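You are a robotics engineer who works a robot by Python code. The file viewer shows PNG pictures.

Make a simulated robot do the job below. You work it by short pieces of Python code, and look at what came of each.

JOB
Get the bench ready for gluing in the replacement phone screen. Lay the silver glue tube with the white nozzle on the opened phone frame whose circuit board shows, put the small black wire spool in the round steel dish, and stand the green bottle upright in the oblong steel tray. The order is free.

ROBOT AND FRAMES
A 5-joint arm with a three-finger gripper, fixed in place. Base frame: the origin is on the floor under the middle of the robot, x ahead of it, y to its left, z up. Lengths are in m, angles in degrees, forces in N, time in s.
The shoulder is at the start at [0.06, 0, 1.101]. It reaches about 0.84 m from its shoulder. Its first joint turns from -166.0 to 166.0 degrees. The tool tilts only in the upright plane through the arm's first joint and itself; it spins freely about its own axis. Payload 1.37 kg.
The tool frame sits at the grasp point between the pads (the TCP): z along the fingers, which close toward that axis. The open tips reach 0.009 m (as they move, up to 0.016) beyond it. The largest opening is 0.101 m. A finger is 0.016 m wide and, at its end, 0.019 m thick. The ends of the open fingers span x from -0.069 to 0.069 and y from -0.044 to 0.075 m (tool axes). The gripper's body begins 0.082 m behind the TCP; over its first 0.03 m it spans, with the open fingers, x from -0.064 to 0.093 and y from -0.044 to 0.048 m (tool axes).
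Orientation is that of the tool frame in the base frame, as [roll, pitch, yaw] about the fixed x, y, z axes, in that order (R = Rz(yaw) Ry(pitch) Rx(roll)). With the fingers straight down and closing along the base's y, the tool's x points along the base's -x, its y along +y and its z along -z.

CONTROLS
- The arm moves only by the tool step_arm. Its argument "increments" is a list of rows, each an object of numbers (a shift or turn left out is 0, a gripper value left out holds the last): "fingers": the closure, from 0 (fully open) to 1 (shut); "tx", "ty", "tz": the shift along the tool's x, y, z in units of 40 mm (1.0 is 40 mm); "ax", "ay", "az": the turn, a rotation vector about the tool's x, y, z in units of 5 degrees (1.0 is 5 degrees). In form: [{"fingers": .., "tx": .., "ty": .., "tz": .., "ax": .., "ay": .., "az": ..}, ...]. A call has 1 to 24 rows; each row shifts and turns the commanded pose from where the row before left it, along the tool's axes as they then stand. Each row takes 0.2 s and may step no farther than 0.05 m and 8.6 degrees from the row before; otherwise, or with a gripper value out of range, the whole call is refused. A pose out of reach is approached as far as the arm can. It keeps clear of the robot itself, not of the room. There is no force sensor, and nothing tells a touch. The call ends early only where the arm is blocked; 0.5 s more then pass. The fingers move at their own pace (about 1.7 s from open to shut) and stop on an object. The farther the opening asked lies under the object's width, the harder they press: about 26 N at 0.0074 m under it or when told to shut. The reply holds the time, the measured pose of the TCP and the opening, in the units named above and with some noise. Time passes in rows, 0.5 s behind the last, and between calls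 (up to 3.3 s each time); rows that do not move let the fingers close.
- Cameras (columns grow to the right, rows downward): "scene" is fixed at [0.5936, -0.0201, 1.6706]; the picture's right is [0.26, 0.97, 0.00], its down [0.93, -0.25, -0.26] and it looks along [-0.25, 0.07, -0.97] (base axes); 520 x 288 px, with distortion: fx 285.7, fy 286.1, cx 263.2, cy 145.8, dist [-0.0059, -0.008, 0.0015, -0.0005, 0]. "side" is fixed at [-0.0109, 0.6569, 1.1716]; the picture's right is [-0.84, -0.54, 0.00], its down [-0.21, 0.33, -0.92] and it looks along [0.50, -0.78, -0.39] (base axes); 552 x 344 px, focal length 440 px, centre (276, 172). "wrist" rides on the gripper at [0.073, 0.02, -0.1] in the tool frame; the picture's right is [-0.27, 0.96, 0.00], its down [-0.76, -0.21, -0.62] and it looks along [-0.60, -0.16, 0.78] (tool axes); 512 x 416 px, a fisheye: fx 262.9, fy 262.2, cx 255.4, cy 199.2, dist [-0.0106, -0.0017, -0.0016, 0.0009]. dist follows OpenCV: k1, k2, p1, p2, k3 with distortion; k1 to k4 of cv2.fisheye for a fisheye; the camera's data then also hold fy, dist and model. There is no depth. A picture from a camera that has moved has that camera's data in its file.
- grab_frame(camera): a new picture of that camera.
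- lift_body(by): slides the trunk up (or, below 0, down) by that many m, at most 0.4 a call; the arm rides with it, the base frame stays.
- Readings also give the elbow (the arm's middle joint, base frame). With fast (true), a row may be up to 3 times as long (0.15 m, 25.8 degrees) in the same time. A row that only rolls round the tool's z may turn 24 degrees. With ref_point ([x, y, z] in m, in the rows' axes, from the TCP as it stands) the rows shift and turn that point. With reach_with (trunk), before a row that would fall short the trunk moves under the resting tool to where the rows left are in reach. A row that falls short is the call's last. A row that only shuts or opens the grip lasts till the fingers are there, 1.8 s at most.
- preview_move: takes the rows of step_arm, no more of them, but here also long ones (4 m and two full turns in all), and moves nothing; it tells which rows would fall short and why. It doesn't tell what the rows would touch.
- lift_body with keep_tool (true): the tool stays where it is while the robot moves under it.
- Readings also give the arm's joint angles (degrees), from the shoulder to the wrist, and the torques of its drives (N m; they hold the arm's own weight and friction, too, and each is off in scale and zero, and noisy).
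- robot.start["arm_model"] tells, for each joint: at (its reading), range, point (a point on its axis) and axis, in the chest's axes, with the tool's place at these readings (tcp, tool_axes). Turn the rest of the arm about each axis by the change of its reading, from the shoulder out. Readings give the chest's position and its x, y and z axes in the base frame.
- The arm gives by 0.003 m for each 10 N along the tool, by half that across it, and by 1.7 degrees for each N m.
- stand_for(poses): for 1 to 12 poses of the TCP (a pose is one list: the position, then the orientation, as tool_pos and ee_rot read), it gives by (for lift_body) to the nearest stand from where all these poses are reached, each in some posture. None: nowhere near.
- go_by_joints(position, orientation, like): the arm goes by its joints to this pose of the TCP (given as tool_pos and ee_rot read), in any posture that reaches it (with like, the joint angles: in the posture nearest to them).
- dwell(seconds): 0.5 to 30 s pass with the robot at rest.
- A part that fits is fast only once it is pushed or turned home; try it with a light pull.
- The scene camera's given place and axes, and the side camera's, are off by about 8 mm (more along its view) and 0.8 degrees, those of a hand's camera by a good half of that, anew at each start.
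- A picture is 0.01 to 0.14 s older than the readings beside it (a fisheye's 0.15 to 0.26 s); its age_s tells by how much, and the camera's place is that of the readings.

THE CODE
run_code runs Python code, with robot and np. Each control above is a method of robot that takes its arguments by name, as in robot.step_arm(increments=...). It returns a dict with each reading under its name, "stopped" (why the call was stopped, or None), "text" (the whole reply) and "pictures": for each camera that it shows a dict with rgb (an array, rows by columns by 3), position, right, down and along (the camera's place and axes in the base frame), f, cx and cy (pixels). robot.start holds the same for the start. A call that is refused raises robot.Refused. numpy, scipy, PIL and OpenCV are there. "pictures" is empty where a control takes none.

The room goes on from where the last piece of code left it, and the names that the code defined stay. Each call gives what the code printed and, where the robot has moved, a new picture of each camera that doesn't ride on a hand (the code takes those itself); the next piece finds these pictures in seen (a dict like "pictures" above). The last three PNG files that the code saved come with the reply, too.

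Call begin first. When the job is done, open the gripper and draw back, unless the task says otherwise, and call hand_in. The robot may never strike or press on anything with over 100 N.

Request:
begin()

```text
The code runs in /workdir/runs/start0.
time_s: 0.0
tool_pos: [0.3731, 0.2762, 1.0208]
ee_rot: [-180.0, 0.0, 179.9]
opening: 0.0983
joint angles: [-41.2, 27.2, 0.0, 99.6, 0.0, 53.3, 41.2]
joint torques: [0.3, -11.88, -0.44, -4.34, 0.06, -0.11, -0.01]
elbow: [0.1988, 0.1231, 1.388]
trunk travel left (down, up): [-0.5, 0.09]
chest position: [-0.0001, 0.0018, 1.1016]
chest axes: [[1.0, -0.0002, 0.0003], [0.0002, 1.0, -0.0014], [-0.0003, 0.0014, 1.0]]
at 0 s; pictures: scene, side
```

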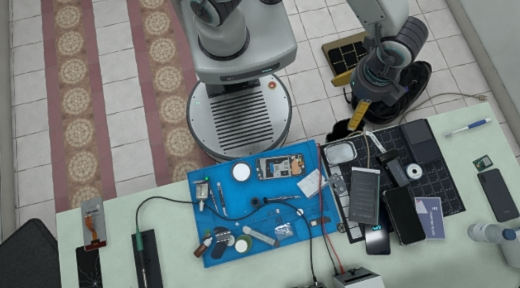

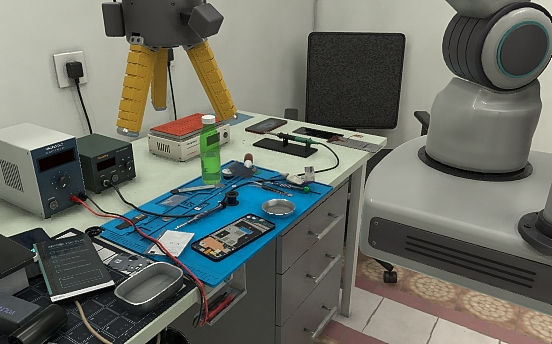

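```python
from PIL import Image
import cv2, json
s=robot.start
for k,v in s.items():
    if k!='pictures': print(k, v)
for k,p in s['pictures'].items():
    print(k,{a:b for a,b in p.items() if a!='rgb'})
def save(rgb,name,crop=None,z=3):
    im=Image.fromarray(rgb)
    if crop: im=im.crop(crop)
    im=im.resize((int(im.width*z),int(im.height*z)),Image.BICUBIC)
    im.save(name)
save(s['pictures']['scene']['rgb'],'a.png',(160,110,440,288),5)
save(s['pictures']['side']['rgb'],'b.png',(80,100,360,344),5)
w=robot.grab_frame(camera='wrist')
print(w['text'])
save(w['pictures']['wrist']['rgb'],'c.png',None,2)
```

```text
stopped None
text time_s: 0.0
tool_pos: [0.3731, 0.2762, 1.0208]
ee_rot: [-180.0, 0.0, 179.9]
opening: 0.0983
joint angles: [-41.2, 27.2, 0.0, 99.6, 0.0, 53.3, 41.2]
joint torques: [0.3, -11.88, -0.44, -4.34, 0.06, -0.11, -0.01]
elbow: [0.1988, 0.1231, 1.388]
trunk travel left (down, up): [-0.5, 0.09]
chest position: [-0.0001, 0.0018, 1.1016]
chest axes: [[1.0, -0.0002, 0.0003], [0.0002, 1.0, -0.0014], [-0.0003, 0.0014, 1.0]]
time_s 0.0
tool_pos [0.3731, 0.2762, 1.0208]
ee_rot [-180.0, 0.0, 179.9]
opening 0.0983
joint angles [-41.2, 27.2, 0.0, 99.6, 0.0, 53.3, 41.2]
joint torques [0.3, -11.88, -0.44, -4.34, 0.06, -0.11, -0.01]
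elbow [0.1988, 0.1231, 1.388]
trunk travel left (down, up) [-0.5, 0.09]
chest position [-0.0001, 0.0018, 1.1016]
chest axes [[1.0, -0.0002, 0.0003], [0.0002, 1.0, -0.0014], [-0.0003, 0.0014, 1.0]]
arm_model {'at': [-41.22, 27.17, 0.0, 99.56, 0.0, 53.25, 41.23], 'range': [[-164.0, 164.0], [-84.0, 118.0], [0.0, 0.0], [2.0, 147.0], [0.0, 0.0], [-115.0, 115.0], [-172.0, 172.0]], 'point': [[0.0603, -0.0013, -0.1563], [0.0603, -0.0016, 0.0001], [0.0951, 0.0288, 0.0902], [0.1998, 0.1202, 0.2847], [0.2663, 0.1785, 0.2624], [0.3742, 0.2732, 0.1555], [0.3742, 0.2733, 0.0855]], 'axis': [[-0.0003, 0.0014, -1.0], [-0.6589, 0.7522, 0.0013], [0.0, 0.0, 0.0], [-0.6589, 0.7522, 0.0013], [0.0, 0.0, 0.0], [-0.6589, 0.7522, 0.0013], [-0.0001, 0.0016, -1.0]], 'slides': [False, False, False, False, False, False, False], 'tcp': [0.3742, 0.2735, -0.0794], 'tool_axes': [[-1.0, 0.0003, 0.0001], [0.0003, 1.0, 0.0016], [-0.0001, 0.0016, -1.0]]}
scene {'position': array([ 0.5936, -0.0201,  1.6706]), 'right': array([0.2551, 0.9669, 0.    ]), 'down': array([ 0.9344, -0.2465, -0.2572]), 'along': array([-0.2487,  0.0656, -0.9664]), 'f': 285.7, 'cx': 263.2, 'cy': 145.8, 'fy': 286.1, 'dist': array([-0.0059, -0.008 ,  0.0015, -0.0005,  0.    ]), 'model': 'radial', 'age_s': 0.026}
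wrist {'position': array([0.302 , 0.2954, 1.1202]), 'right': array([ 0.2646,  0.9644, -0.0013]), 'down': array([ 0.7561, -0.2067,  0.6209]), 'along': array([ 0.5986, -0.1652, -0.7839]), 'f': 262.9, 'cx': 255.4, 'cy': 199.2, 'fy': 262.2, 'dist': array([-0.0106, -0.0017, -0.0016,  0.0009]), 'model': 'fisheye', 'age_s': 0.221}
side {'position': array([-0.0109,  0.6569,  1.1716]), 'right': array([-0.8426, -0.5385,  0.    ]), 'down': array([-0.2095,  0.3278, -0.9212]), 'along': array([ 0.4961, -0.7762, -0.389 ]), 'f': 440.2, 'cx': 276.0, 'cy': 172.0, 'age_s': 0.015}
taken
at 0 s; pictures: a.png, b.png, c.png
```

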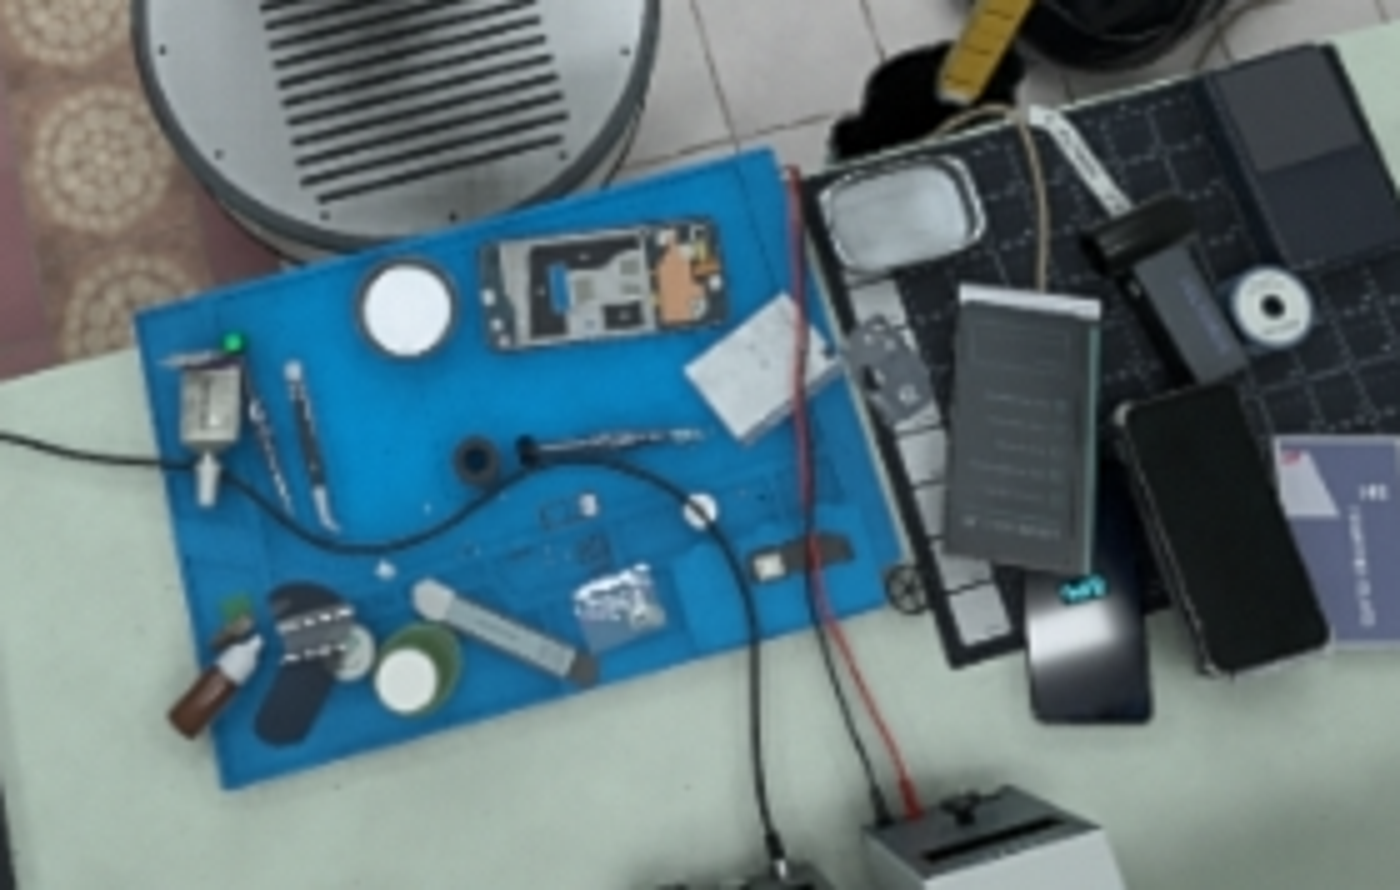

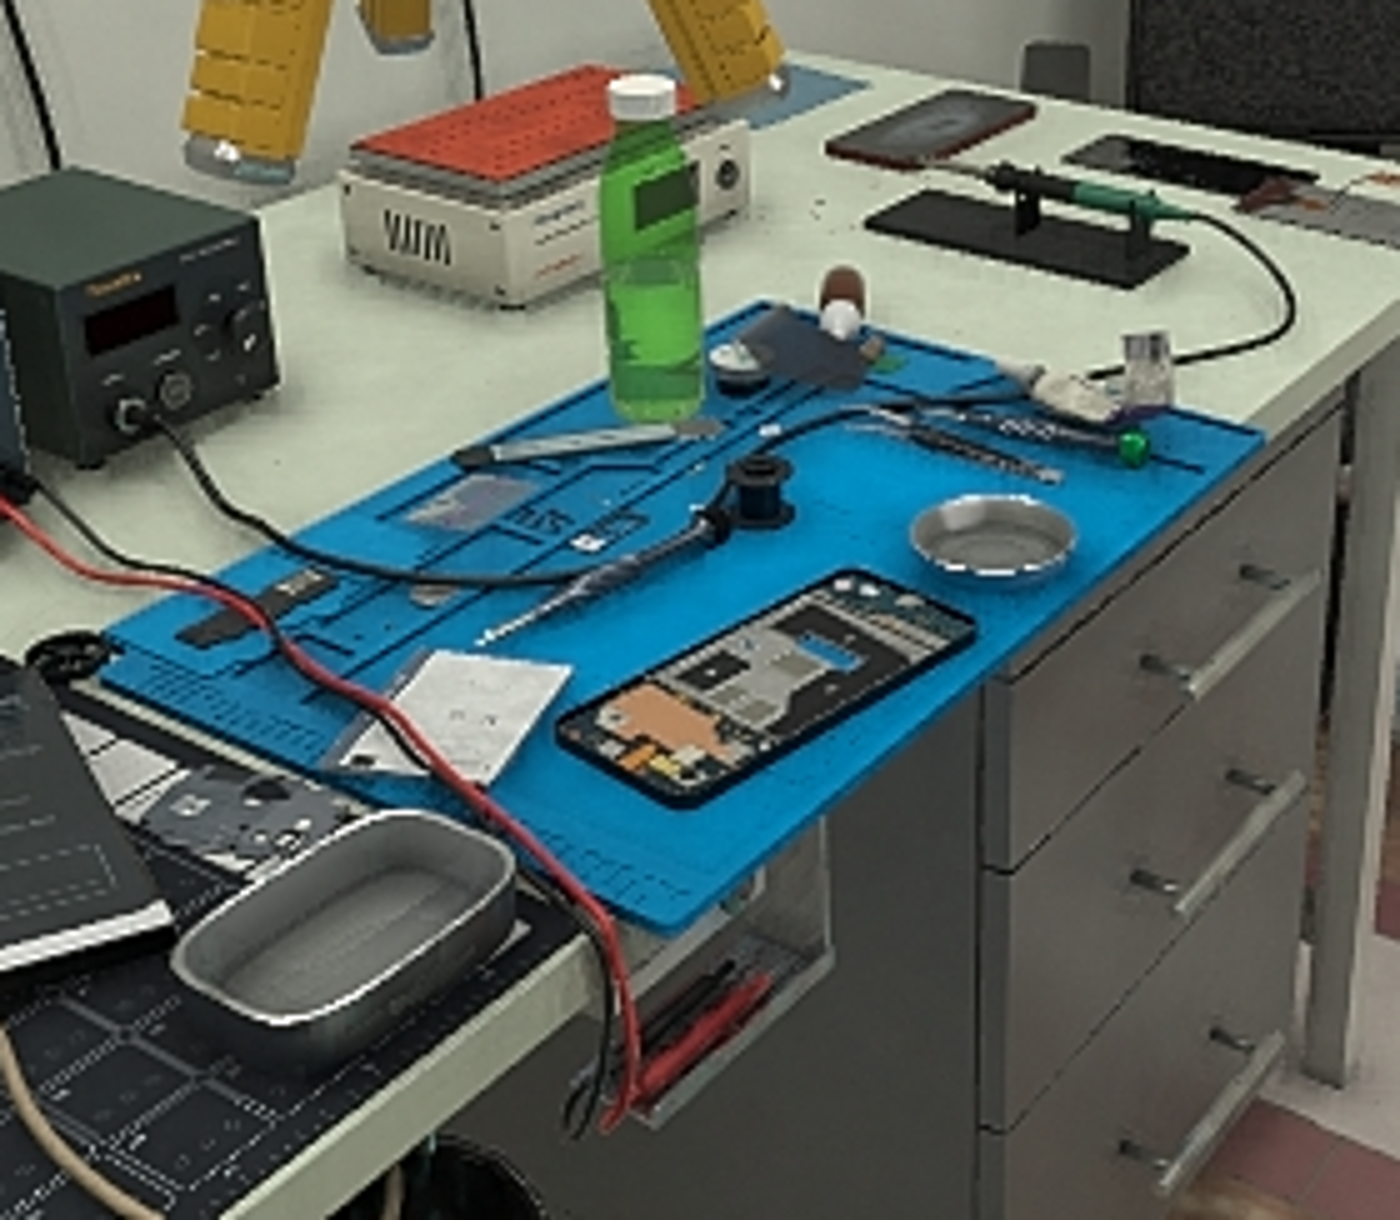

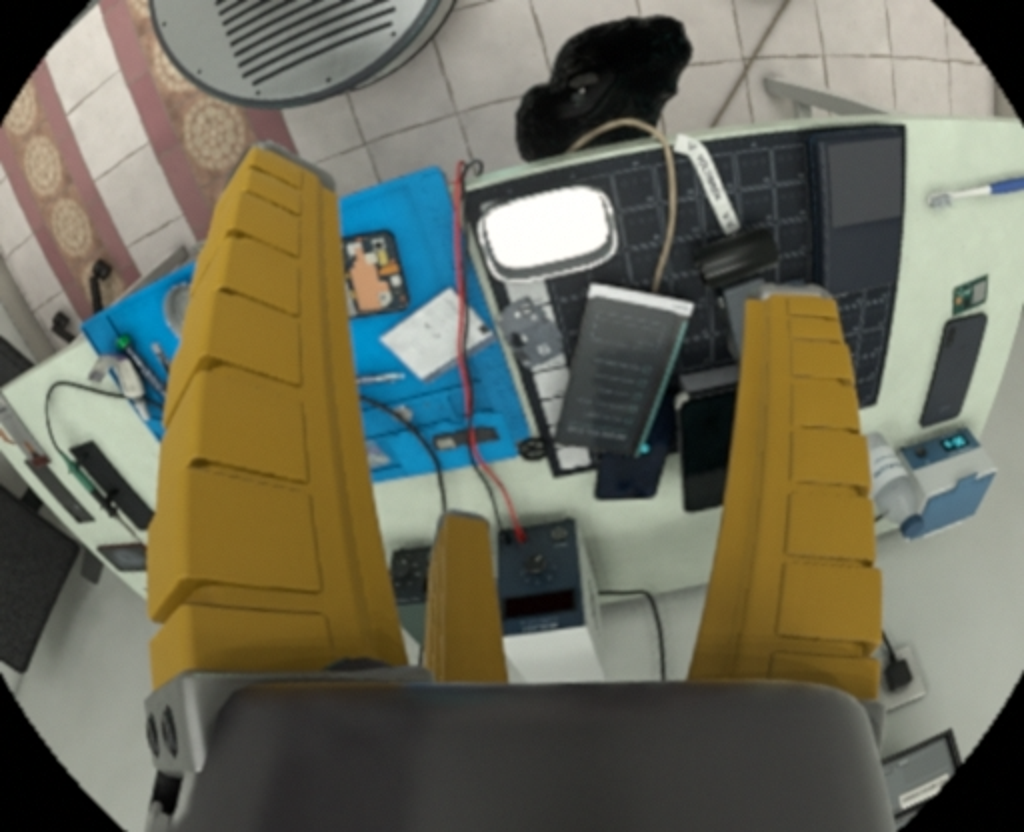

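```python
from scipy.spatial.transform import Rotation as Rot
from PIL import ImageDraw
def Kof(p): return np.array([[p['f'],0,p['cx']],[0,p.get('fy',p['f']),p['cy']],[0,0,1.]])
def Rof(p):
    M=np.array([p['right'],p['down'],p['along']]).T
    U,_,Vt=np.linalg.svd(M); return U@Vt
def ray(p,u,v):
    K=Kof(p); pt=np.array([[[u,v]]],float)
    if p.get('model')=='fisheye':
        x=(u-K[0,2])/K[0,0]; y=(v-K[1,2])/K[1,1]; td=np.hypot(x,y); k=p['dist']; t=td
        for i in range(20): t=td/(1+k[0]*t**2+k[1]*t**4+k[2]*t**6+k[3]*t**8)
        d=np.array([np.sin(t)*x/max(td,1e-9),np.sin(t)*y/max(td,1e-9),np.cos(t)])
    else:
        n=cv2.undistortPoints(pt,K,np.array(p.get('dist',np.zeros(5)),float))[0,0]; d=np.array([n[0],n[1],1])
    d=Rof(p)@d; return np.array(p['position']),d/np.linalg.norm(d)
def proj(p,P):
    P=np.atleast_2d(np.array(P,float)); c=(P-p['position'])@Rof(p); K=Kof(p)
    if p.get('model')=='fisheye':
        r=np.hypot(c[:,0],c[:,1]); t=np.arctan2(r,c[:,2]); k=p['dist']
        td=t*(1+k[0]*t**2+k[1]*t**4+k[2]*t**6+k[3]*t**8)
        return np.stack([K[0,0]*td*c[:,0]/r+K[0,2],K[1,1]*td*c[:,1]/r+K[1,2]],1)
    o,_=cv2.projectPoints(c,np.zeros(3),np.zeros(3),K,np.array(p.get('dist',np.zeros(5)),float)); return o[:,0]
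def onz(p,u,v,z):
    o,d=ray(p,u,v); return o+d*(z-o[2])/d[2]
def tri(*obs):
    A=np.zeros((3,3));b=np.zeros(3);rs=[ray(*o) for o in obs]
    for o,d in rs:
        M=np.eye(3)-np.outer(d,d);A+=M;b+=M@o
    P=np.linalg.solve(A,b)
    return P,[round(float(np.linalg.norm(np.cross(P-o,d))),4) for o,d in rs]
np.set_printoptions(precision=4,suppress=True)
sc=s['pictures']['scene']; sd=s['pictures']['side']; w0=w['pictures']['wrist']
def A(x,y): return (sc,160+x/5-.5,110+y/5-.5)
def B(x,y): return (sd,80+x/5-.5,100+y/5-.5)
def C(x,y): return (w0,x/2-.5,y/2-.5)
for n,o in dict(cap=(A(405,681),B(643,84)),spool=(A(477,461),B(759,468)),dish=(A(405,309),B(993,533)),matc1=(A(772,148),B(668,928),C(441,168)),matc2=(A(134,315),B(1265,432),C(82,324)),matc3=(A(226,789),B(762,301)),green=(A(234,342),B(1133,448),C(123,343)),tray=(A(903,213),B(345,915),C(548,232)),noz=(A(207,505),B(995,366)),paper=(A(685,371),B(572,665),C(381,341))).items():
    print(n,*tri(*o))
```

```text
cap [ 0.6404 -0.0866  0.8977] [0.0068, 0.0068]
spool [ 0.5326 -0.0251  0.7562] [0.0069, 0.0069]
dish [ 0.4256 -0.0469  0.7452] [0.007, 0.007]
matc1 [0.3767 0.2216 0.7329] [0.0054, 0.0079, 0.0031]
matc2 [ 0.3792 -0.2205  0.7317] [0.0068, 0.0099, 0.0075]
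matc3 [ 0.6823 -0.2202  0.739 ] [0.0078, 0.0078]
green [ 0.4167 -0.159   0.7407] [0.0073, 0.0098, 0.0044]
tray [0.4449 0.2876 0.7507] [0.0047, 0.0105, 0.0062]
noz [ 0.5166 -0.1955  0.7483] [0.0086, 0.0086]
paper [0.5075 0.1207 0.7353] [0.0054, 0.0093, 0.0047]
at 0 s; pictures: none, as the robot has not moved
```

```python
def Rfrom(rpy): return Rot.from_euler('xyz',rpy,degrees=True).as_matrix()
def Rdown(yaw): return Rfrom([180,0,yaw])
ST={'p':np.array(s['tool_pos']),'R':Rdown(180),'last':s}
def rows_to(p0,R0,p1,R1,step=0.03,astep=6,n=None):
    rv=Rot.from_matrix(R0.T@R1).as_rotvec()
    d=np.array(p1)-p0
    if n is None: n=max(1,int(np.ceil(max(np.linalg.norm(d)/step,np.degrees(np.linalg.norm(rv))/astep))))
    rows=[];R=R0.copy()
    for i in range(n):
        t=R.T@d/n/0.04; a=np.degrees(rv)/n/5
        rows.append(dict(tx=float(t[0]),ty=float(t[1]),tz=float(t[2]),ax=float(a[0]),ay=float(a[1]),az=float(a[2])))
        R=R@Rot.from_rotvec(rv/n).as_matrix()
    return rows
def rep(r):
    print('t',r['time_s'],'pos',r['tool_pos'],'rot',r['ee_rot'],'open',r['opening'],'stop',r['stopped'],'q',r['joint angles'],'tq',r['joint torques'],'chest',r['chest position'])
def go(p,R=None,step=0.03,astep=6,quiet=False,**kw):
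    R=ST['R'] if R is None else R
    rows=rows_to(ST['p'],ST['R'],np.array(p,float),R,step,astep)
    for i in range(0,len(rows),24):
        r=robot.step_arm(increments=rows[i:i+24],**kw)
        ST['last']=r
        if r['stopped']:
            print(r['text']); ST['p']=np.array(r['tool_pos']); ST['R']=Rfrom(r['ee_rot']); raise RuntimeError('stopped')
    ST['p']=np.array(p,float); ST['R']=R
    if not quiet: rep(r)
    return r
PICS={}
def snap(name,z=2,wait=0.5,cam='wrist'):
    if wait: robot.dwell(seconds=wait)
    g=robot.grab_frame(camera=cam); p=g['pictures'][cam]; PICS[name]=p
    save(p['rgb'],name+'.png',None,z); return p
PICS['w0']=w0
r=go([0.42,0.08,1.0],Rdown(180)); print(r['text'])
snap('w1')
r=go([0.42,-0.12,0.95],Rdown(180))
snap('w2')
```

```text
t 1.9 pos [0.4215, 0.0791, 1.0011] rot [179.9, 0.0, 179.9] open 0.0983 stop None q [-12.3, 22.5, 0.0, 113.2, 0.0, 44.3, 12.3] tq [-0.08, -10.28, -0.42, -3.82, 0.03, -0.12, 0.04] chest [0.0001, 0.0007, 1.1015]
time_s: 1.9
tool_pos: [0.4215, 0.0791, 1.0011]
ee_rot: [179.9, 0.0, 179.9]
opening: 0.0983
joint angles: [-12.3, 22.5, 0.0, 113.2, 0.0, 44.3, 12.3]
joint torques: [-0.08, -10.28, -0.42, -3.82, 0.03, -0.12, 0.04]
elbow: [0.2183, 0.0338, 1.4001]
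joints allow a turn about the tool's z of: [160.0, -180.0]
trunk travel left (down, up): [-0.5, 0.09]
chest position: [0.0001, 0.0007, 1.1015]
chest axes: [[1.0, 0.0001, 0.0001], [-0.0001, 1.0, -0.0009], [-0.0001, 0.0009, 1.0]]
t 4.3 pos [0.4229, -0.1191, 0.9506] rot [179.9, 0.0, 179.9] open 0.0983 stop None q [18.3, 29.6, 0.0, 114.0, 0.0, 36.4, -18.3] tq [0.07, -11.76, -0.56, -3.22, 0.07, -0.17, 0.01] chest [-0.0003, 0.0007, 1.1011]
at 5 s; pictures: scene, side, w1.png, w2.png
```

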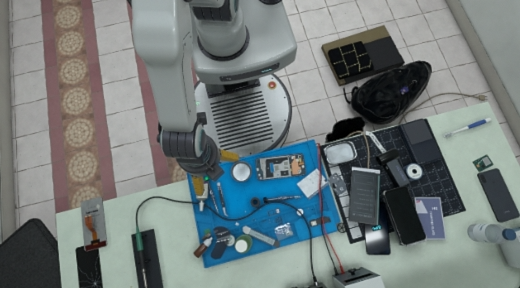

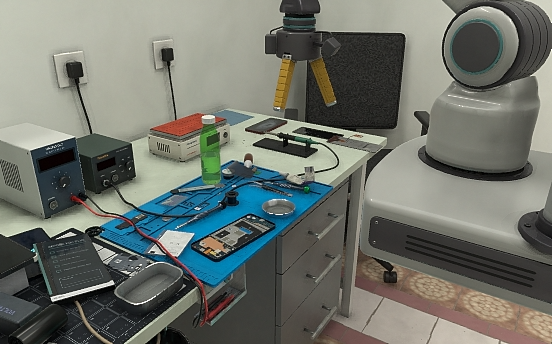

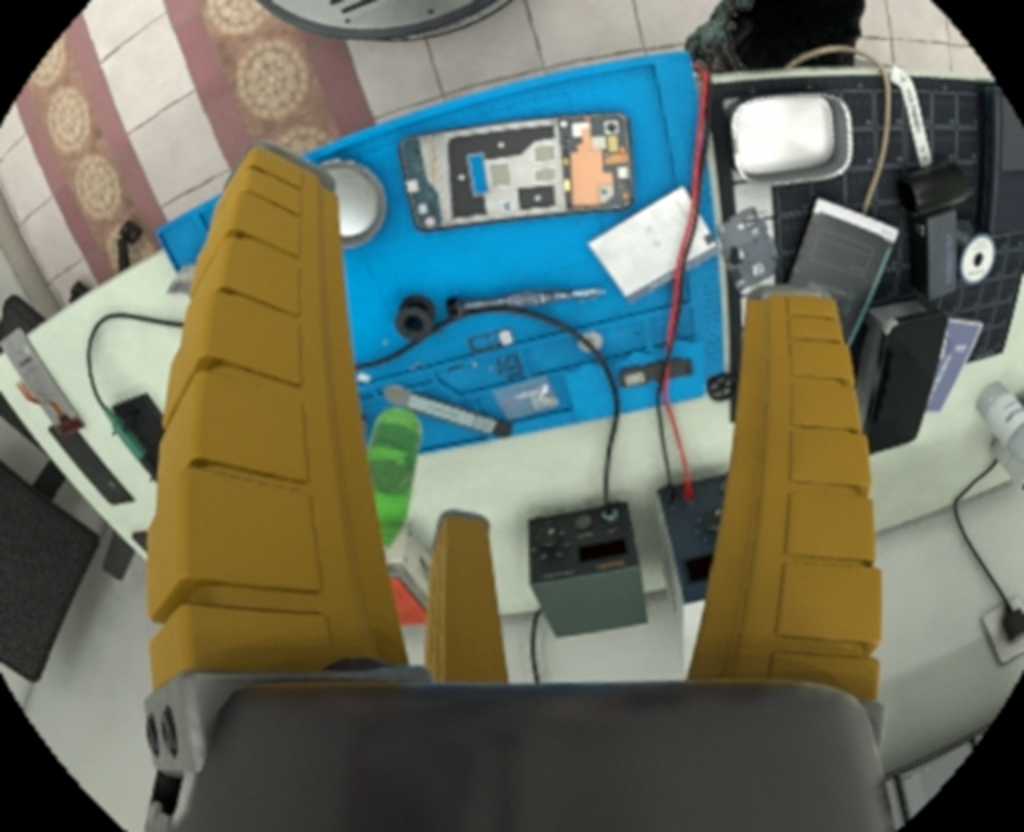

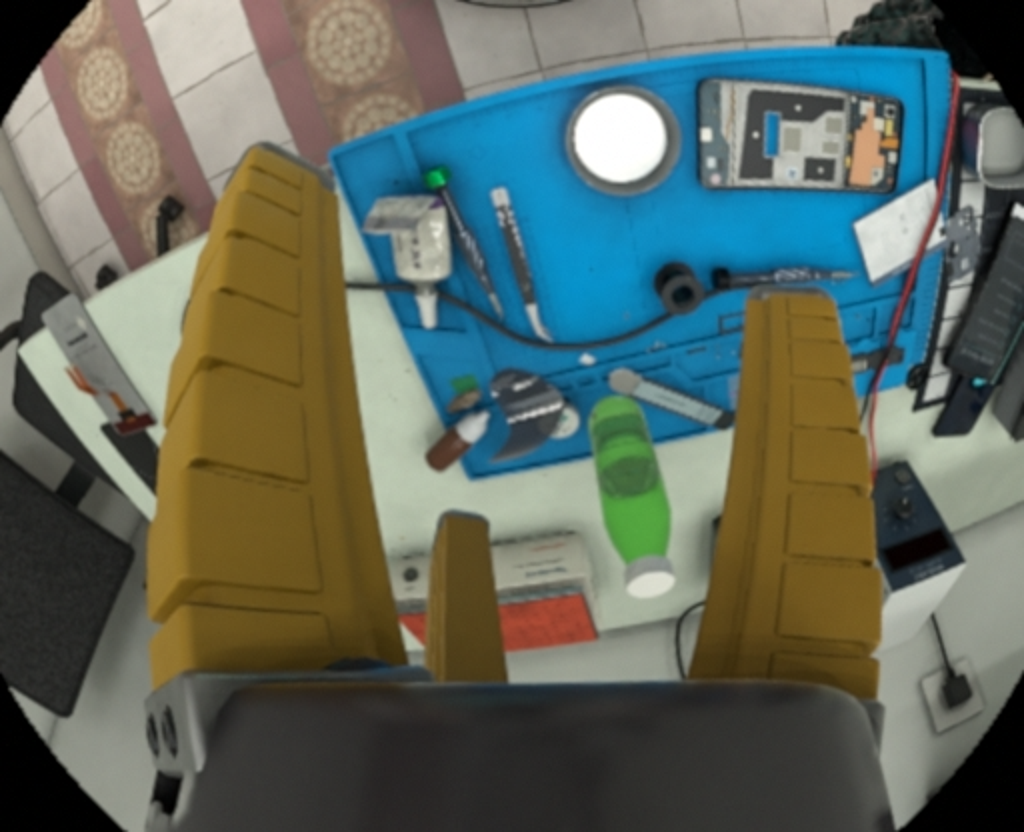

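```python
r=go([0.42,-0.19,0.86],Rdown(180))
snap('w3')
r=go([0.47,-0.19,0.86],Rdown(90))
snap('w4')
r=go([0.47,-0.17,0.86],Rdown(180))
r=go([0.47,-0.19,0.86],Rdown(270))
snap('w5')
```

```text
t 6.0 pos [0.4208, -0.1906, 0.8627] rot [179.9, 0.0, 179.9] open 0.0983 stop None q [27.9, 44.3, 0.0, 109.7, 0.0, 26.1, -27.9] tq [-0.15, -13.77, -0.55, -2.6, 0.05, -0.2, 0.03] chest [-0.0002, 0.0004, 1.1011]
t 9.8 pos [0.473, -0.1902, 0.8606] rot [179.9, 0.1, 89.9] open 0.0983 stop None q [24.8, 49.2, 0.0, 97.1, 0.0, 33.5, 65.4] tq [0.04, -15.12, -0.59, -2.76, 0.05, -0.2, -0.03] chest [0.0, 0.0005, 1.1011]
t 13.7 pos [0.4713, -0.1685, 0.8608] rot [180.0, 0.0, -179.8] open 0.0983 stop None q [22.4, 48.3, 0.0, 99.6, 0.0, 32.1, -22.6] tq [0.01, -14.26, -0.61, -3.17, 0.04, -0.15, 0.03] chest [-0.0001, 0.0005, 1.1011]
t 17.2 pos [0.4705, -0.1896, 0.8608] rot [179.9, 0.1, -90.1] open 0.0983 stop None q [24.9, 49.1, 0.0, 97.2, 0.0, 33.8, -114.8] tq [0.27, -14.43, -0.43, -3.31, 0.08, -0.14, 0.05] chest [0.0, 0.0004, 1.1011]
at 18 s; pictures: scene, side, w3.png, w4.png, w5.png
```

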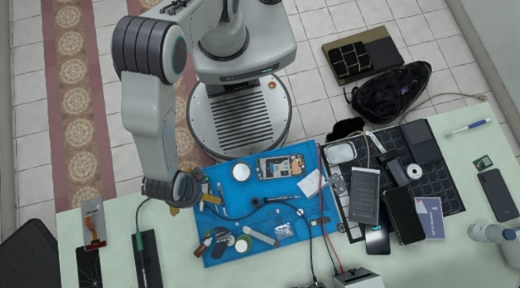

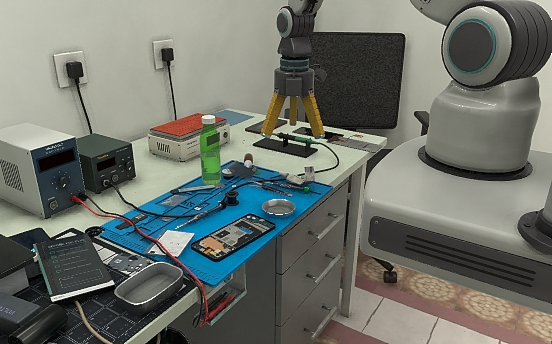

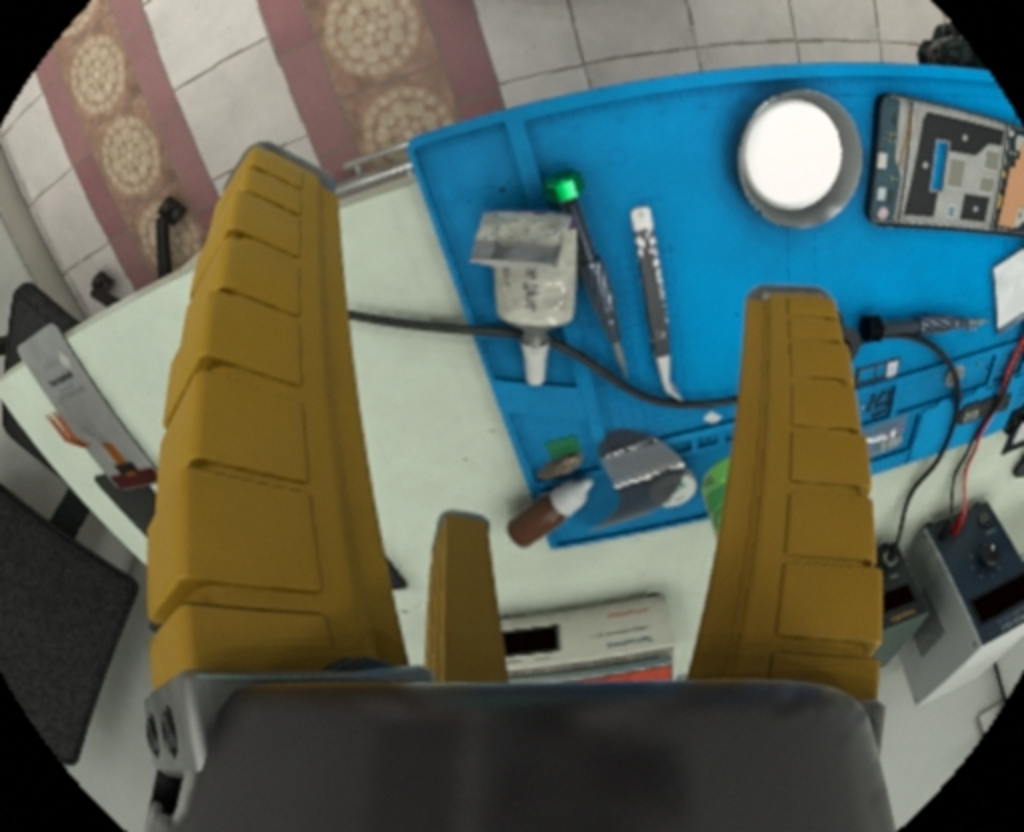

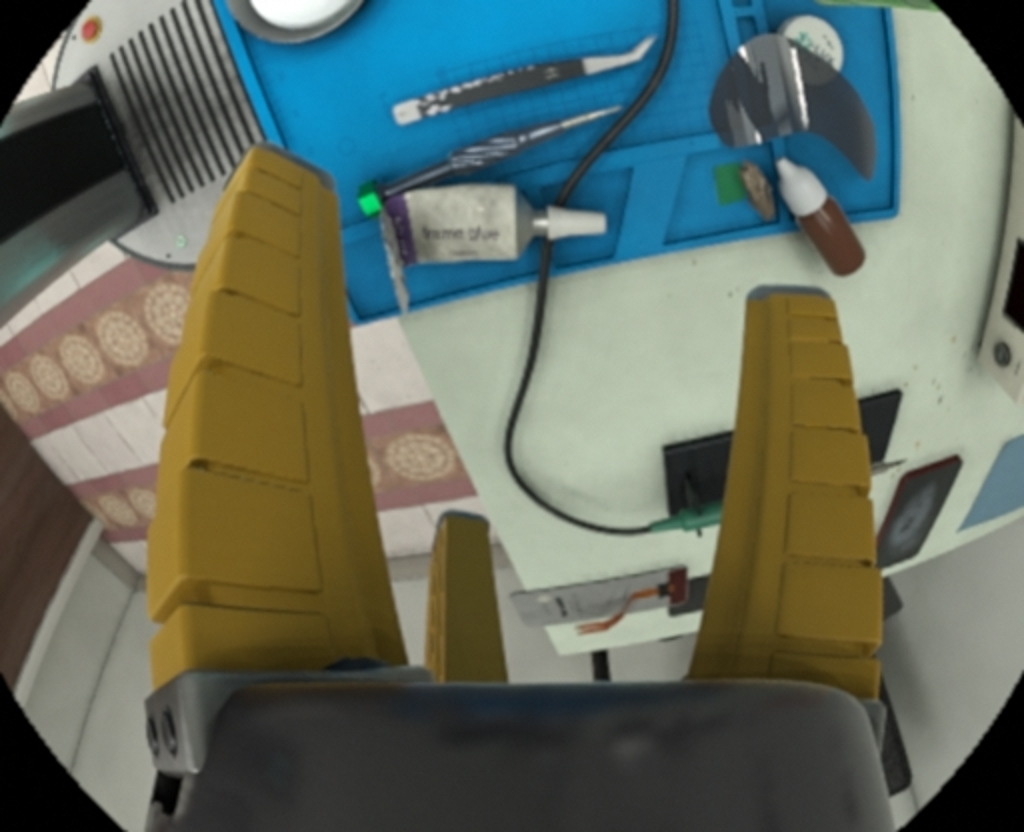

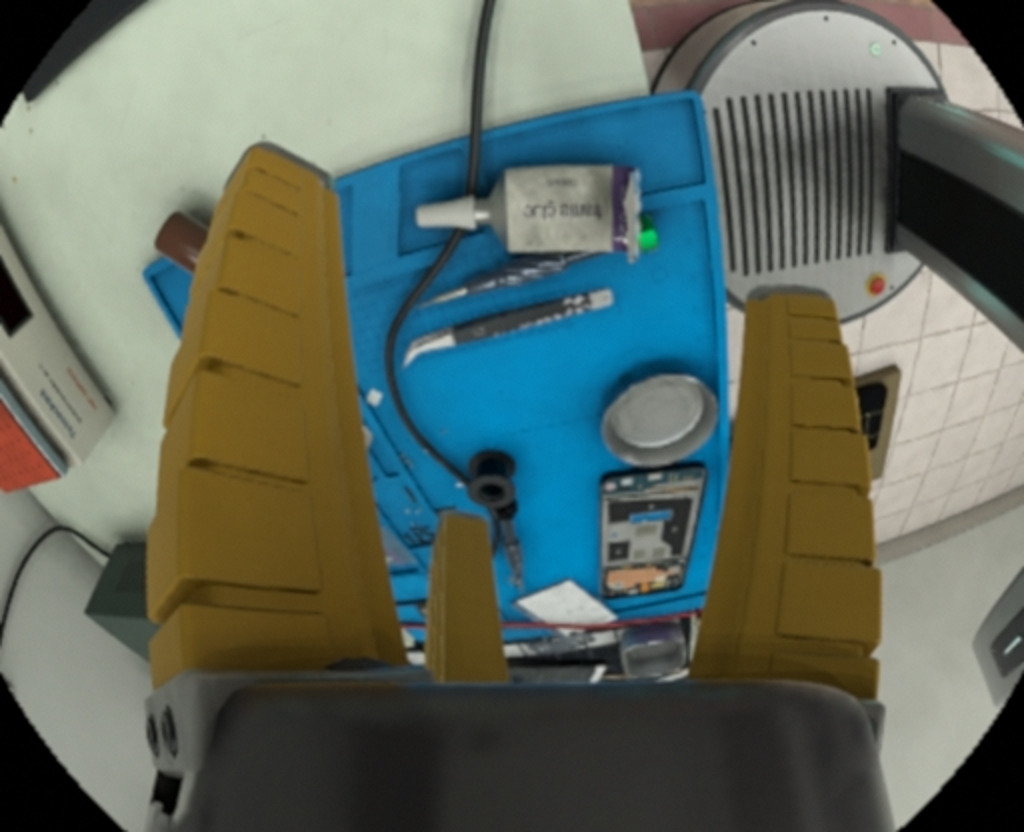

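```python
from scipy.optimize import least_squares
PICS['sc']=sc;PICS['sd']=sd
def a_(x,y): return (160+x/5-.5,110+y/5-.5)
def b_(x,y): return (80+x/5-.5,100+y/5-.5)
def h(x,y): return (x/2-.5,y/2-.5)
OBS={
'matc2':dict(w0=h(82,324),w1=h(157,231),w2=h(329,153),w3=h(408,142),w4=h(354,324),w5=h(699,91),sc=a_(134,315),sd=b_(1265,432)),
'matc3':dict(w2=h(472,479),w3=h(552,548),w4=h(898,216),w5=h(143,271),sc=a_(226,789),sd=b_(762,301)),
'matc1':dict(w0=h(441,168),w1=h(690,51),w2=h(948,49),sc=a_(772,148),sd=b_(668,928)),
'green':dict(w0=h(123,343),w2=h(436,178),w3=h(565,186),w4=h(370,199),w5=h(647,235),sc=a_(234,342),sd=b_(1133,448)),
'noz':dict(w2=h(429,326),w3=h(536,383),w4=h(606,222),w5=h(417,217),sc=a_(207,505)),
'spool':dict(w1=h(415,319),w2=h(682,294),w5=h(491,490),sc=a_(477,461),sd=b_(759,468)),
'chip':dict(w1=h(363,377),w2=h(587,359),w3=h(712,416),w5=h(374,397),sc=a_(385,569),sd=b_(769,429)),
'twz':dict(w2=h(499,188),w3=h(641,208),w4=h(394,114),w5=h(612,297),sc=a_(292,363)),
'paper':dict(w0=h(381,341),w1=h(588,245),w2=h(853,227),w3=h(993,267),w5=h(569,580),sc=a_(685,371),sd=b_(572,665)),
'paper2':dict(w0=h(423,380),w1=h(629,299),w2=h(873,284),w3=h(997,330),w5=h(517,603),sc=a_(742,442),sd=b_(436,650)),
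'cap':dict(w2=h(651,583),sc=a_(405,681),sd=b_(643,84)),
'chip2':dict(w1=h(505,337),w3=h(892,368),sc=a_(588,505),sd=b_(588,542)),
'gsq':dict(w2=h(464,384),w3=h(563,447),w4=h(730,183)),
}
CAL={'w':np.zeros(6),'sc':np.zeros(6),'sd':np.zeros(6)}
def adj(p,x):
    q=dict(p);R=Rof(p); q['position']=np.array(p['position'])+R@x[:3]; R2=R@Rot.from_rotvec(x[3:6]).as_matrix()
    q['right'],q['down'],q['along']=R2.T; return q
def kind(n): return 'sc' if n.startswith('sc') else 'sd' if n.startswith('sd') else 'w'
def cam(n): return adj(PICS[n],PP.get(n,np.zeros(6))+CAL[kind(n)])
PP={}
def BA(verbose=True):
    names=list(OBS); ws=sorted({k for o in OBS.values() for k in o if kind(k)=='w'})
    P0=np.array([tri(*[(PICS[k],*v) for k,v in OBS[n].items()])[0] for n in names])
    x0=np.concatenate([np.zeros(18+6*len(ws)),P0.ravel()])
    allc=ws+['sc','sd']
    idx={k:[i for i,n in enumerate(names) if k in OBS[n]] for k in allc}
    uv={k:np.array([OBS[names[i]][k] for i in idx[k]]) for k in allc}
    def f(x):
        c={'w':x[:6],'sc':x[6:12],'sd':x[12:18]};pp=x[18:18+6*len(ws)].reshape(-1,6);P=x[18+6*len(ws):].reshape(-1,3)
        res=[]
        for k in allc:
            q=adj(PICS[k],c[kind(k)]+(pp[ws.index(k)] if k in ws else 0))
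            res.append(((proj(q,P[idx[k]])-uv[k])/0.6).ravel())
        res+= [c['w']/([.003]*3+[.006]*3),c['sc']/([.006,.006,.01]+[.01]*3),c['sd']/([.006,.006,.01]+[.01]*3),(pp/([.0006]*3+[.0015]*3)).ravel()]
        return np.concatenate(res)
    o=least_squares(f,x0,loss='soft_l1',f_scale=2,x_scale=0.001);x=o.x
    CAL.update({'w':x[:6],'sc':x[6:12],'sd':x[12:18]})
    for i,k in enumerate(ws): PP[k]=x[18+6*i:24+6*i]
    P=x[18+6*len(ws):].reshape(-1,3)
    if verbose:
        print(CAL)
        for n,p in zip(names,P): print(n,p,{k:round(float(np.linalg.norm(proj(cam(k),p)[0]-v)),1) for k,v in OBS[n].items()})
    return dict(zip(names,P))
PT=BA()
def ortho(n,x0,x1,y0,y1,z,res=0.0003,grid=0.02,name=None):
    # rows: x increasing downward, cols: y increasing rightwards
    xs=np.arange(x0,x1,res);ys=np.arange(y0,y1,res);X,Y=np.meshgrid(xs,ys,indexing='ij')
    uv=proj(cam(n),np.stack([X.ravel(),Y.ravel(),np.full(X.size,z)],1)).reshape(*X.shape,2).astype(np.float32)
    im=Image.fromarray(cv2.remap(PICS[n]['rgb'],uv[...,0],uv[...,1],cv2.INTER_CUBIC));d=ImageDraw.Draw(im,'RGBA')
    if grid:
        for x in np.arange(np.ceil(x0/grid-1e-6)*grid,x1,grid): d.line([(0,(x-x0)/res),(im.width,(x-x0)/res)],fill=(255,255,0,70)); d.text((2,(x-x0)/res),'%.2f'%x,fill=(255,0,0))
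        for y in np.arange(np.ceil(y0/grid-1e-6)*grid,y1,grid): d.line([((y-y0)/res,0),((y-y0)/res,im.height)],fill=(255,255,0,70)); d.text(((y-y0)/res,2),'%.2f'%y,fill=(255,0,0))
    if name: im.save(name)
    return im
def hcat(ims,name):
    W=sum(i.width for i in ims);H=max(i.height for i in ims);o=Image.new('RGB',(W,H));x=0
    for i in ims:o.paste(i,(x,0));x+=i.width
    o.save(name)
hcat([ortho(n,0.39,0.55,-0.24,-0.10,0.742) for n in ['w3','w4','w5']],'a.png')
```

```text
{'w': array([ 0.0004,  0.0008,  0.0005, -0.0023, -0.003 ,  0.0002]), 'sc': array([ 0.0013, -0.0007,  0.0006, -0.0045, -0.0011,  0.0025]), 'sd': array([ 0.0013,  0.0005, -0.0014, -0.0059,  0.0125, -0.0066])}
matc2 [ 0.3764 -0.2278  0.7259] {'w0': 1.2, 'w1': 0.2, 'w2': 0.4, 'w3': 0.3, 'w4': 0.2, 'w5': 0.4, 'sc': 0.2, 'sd': 0.1}
matc3 [ 0.6804 -0.231   0.7264] {'w2': 0.5, 'w3': 0.3, 'w4': 0.4, 'w5': 0.1, 'sc': 0.5, 'sd': 0.2}
matc1 [0.3752 0.2189 0.7253] {'w0': 0.7, 'w1': 0.3, 'w2': 1.8, 'sc': 0.3, 'sd': 0.1}
green [ 0.4143 -0.166   0.7344] {'w0': 0.5, 'w2': 0.5, 'w3': 0.2, 'w4': 0.3, 'w5': 0.3, 'sc': 0.3, 'sd': 0.8}
noz [ 0.5117 -0.2038  0.7406] {'w2': 0.7, 'w3': 0.3, 'w4': 0.5, 'w5': 0.2, 'sc': 0.1}
spool [ 0.5295 -0.0308  0.7437] {'w1': 1.9, 'w2': 0.2, 'w5': 0.6, 'sc': 0.0, 'sd': 1.1}
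chip [ 0.5797 -0.105   0.7235] {'w1': 0.3, 'w2': 0.1, 'w3': 0.5, 'w5': 0.6, 'sc': 0.3, 'sd': 0.3}
twz [ 0.4355 -0.1329  0.7253] {'w2': 0.8, 'w3': 0.2, 'w4': 0.4, 'w5': 0.1, 'sc': 0.2}
paper [0.5082 0.1155 0.7268] {'w0': 0.2, 'w1': 0.1, 'w2': 0.9, 'w3': 1.2, 'w5': 0.1, 'sc': 0.3, 'sd': 0.1}
paper2 [0.5604 0.1377 0.7284] {'w0': 0.7, 'w1': 0.9, 'w2': 0.6, 'w3': 0.9, 'w5': 0.5, 'sc': 0.4, 'sd': 0.8}
cap [ 0.6377 -0.092   0.8877] {'w2': 0.3, 'sc': 0.5, 'sd': 0.3}
chip2 [0.5738 0.0316 0.7243] {'w1': 0.2, 'w3': 0.1, 'sc': 0.1, 'sd': 0.2}
gsq [ 0.5767 -0.2017  0.7248] {'w2': 0.4, 'w3': 0.2, 'w4': 0.3}
at 18 s; pictures: a.png
```

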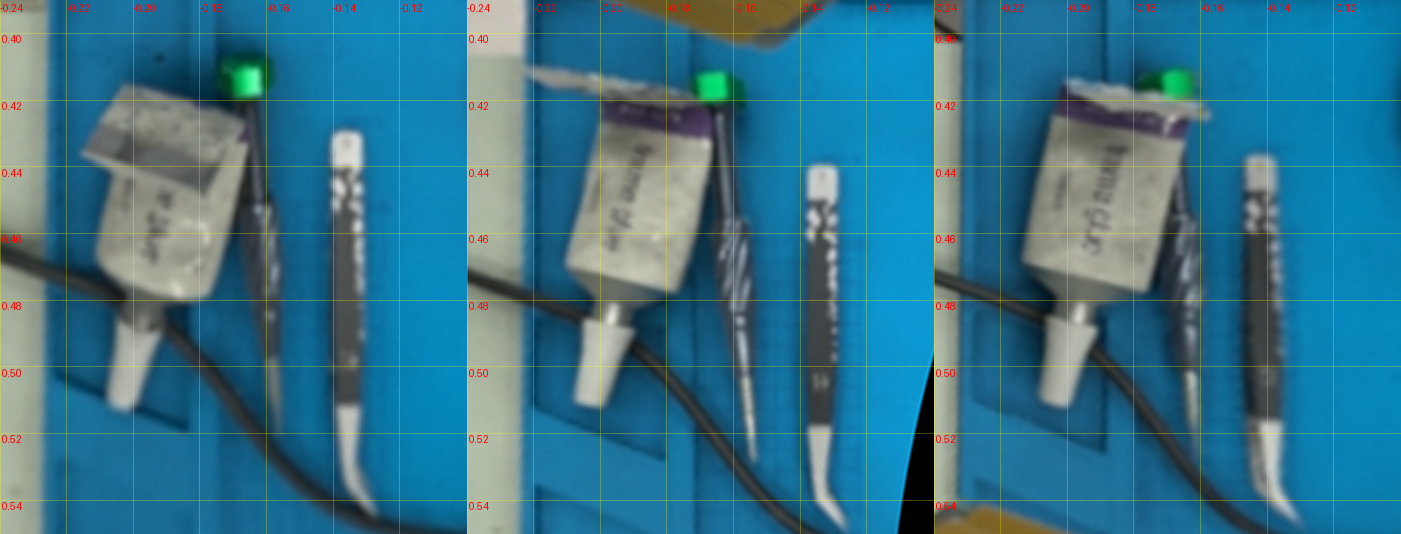

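```python
r=go([0.47,-0.19,0.95])
r=go([0.60,-0.14,0.95],Rdown(270))
snap('w6')
r=go([0.56,-0.08,0.95],Rdown(180))
snap('w7')
r=go([0.58,-0.02,0.95],Rdown(100))
snap('w8')
```

```text
t 18.7 pos [0.471, -0.1926, 0.9511] rot [180.0, 0.0, -90.2] open 0.0983 stop None q [25.0, 38.8, 0.0, 94.9, 0.0, 46.3, -114.8] tq [0.62, -13.49, -0.52, -4.3, 0.09, -0.01, -0.03] chest [-0.0002, 0.0005, 1.1011]
t 20.8 pos [0.6016, -0.1405, 0.9527] rot [179.9, 0.0, -90.2] open 0.0983 stop None q [14.6, 57.1, 0.0, 55.1, 0.0, 67.8, -104.4] tq [0.35, -17.12, -0.57, -4.99, 0.03, -0.05, -0.05] chest [0.001, 0.0006, 1.1001]
t 24.6 pos [0.561, -0.0815, 0.9503] rot [180.0, 0.1, 180.0] open 0.0983 stop None q [9.3, 47.0, 0.0, 77.5, 0.0, 55.4, -9.2] tq [0.05, -15.36, -0.3, -4.73, 0.06, -0.03, -0.04] chest [0.0008, 0.0009, 1.1001]
t 28.3 pos [0.5811, -0.0211, 0.9511] rot [-180.0, -0.1, 100.0] open 0.0983 stop None q [2.3, 49.3, 0.0, 72.3, 0.0, 58.4, 77.7] tq [0.01, -15.84, -0.34, -4.46, 0.08, -0.11, -0.09] chest [0.001, 0.001, 1.1001]
at 29 s; pictures: scene, side, w6.png, w7.png, w8.png
```

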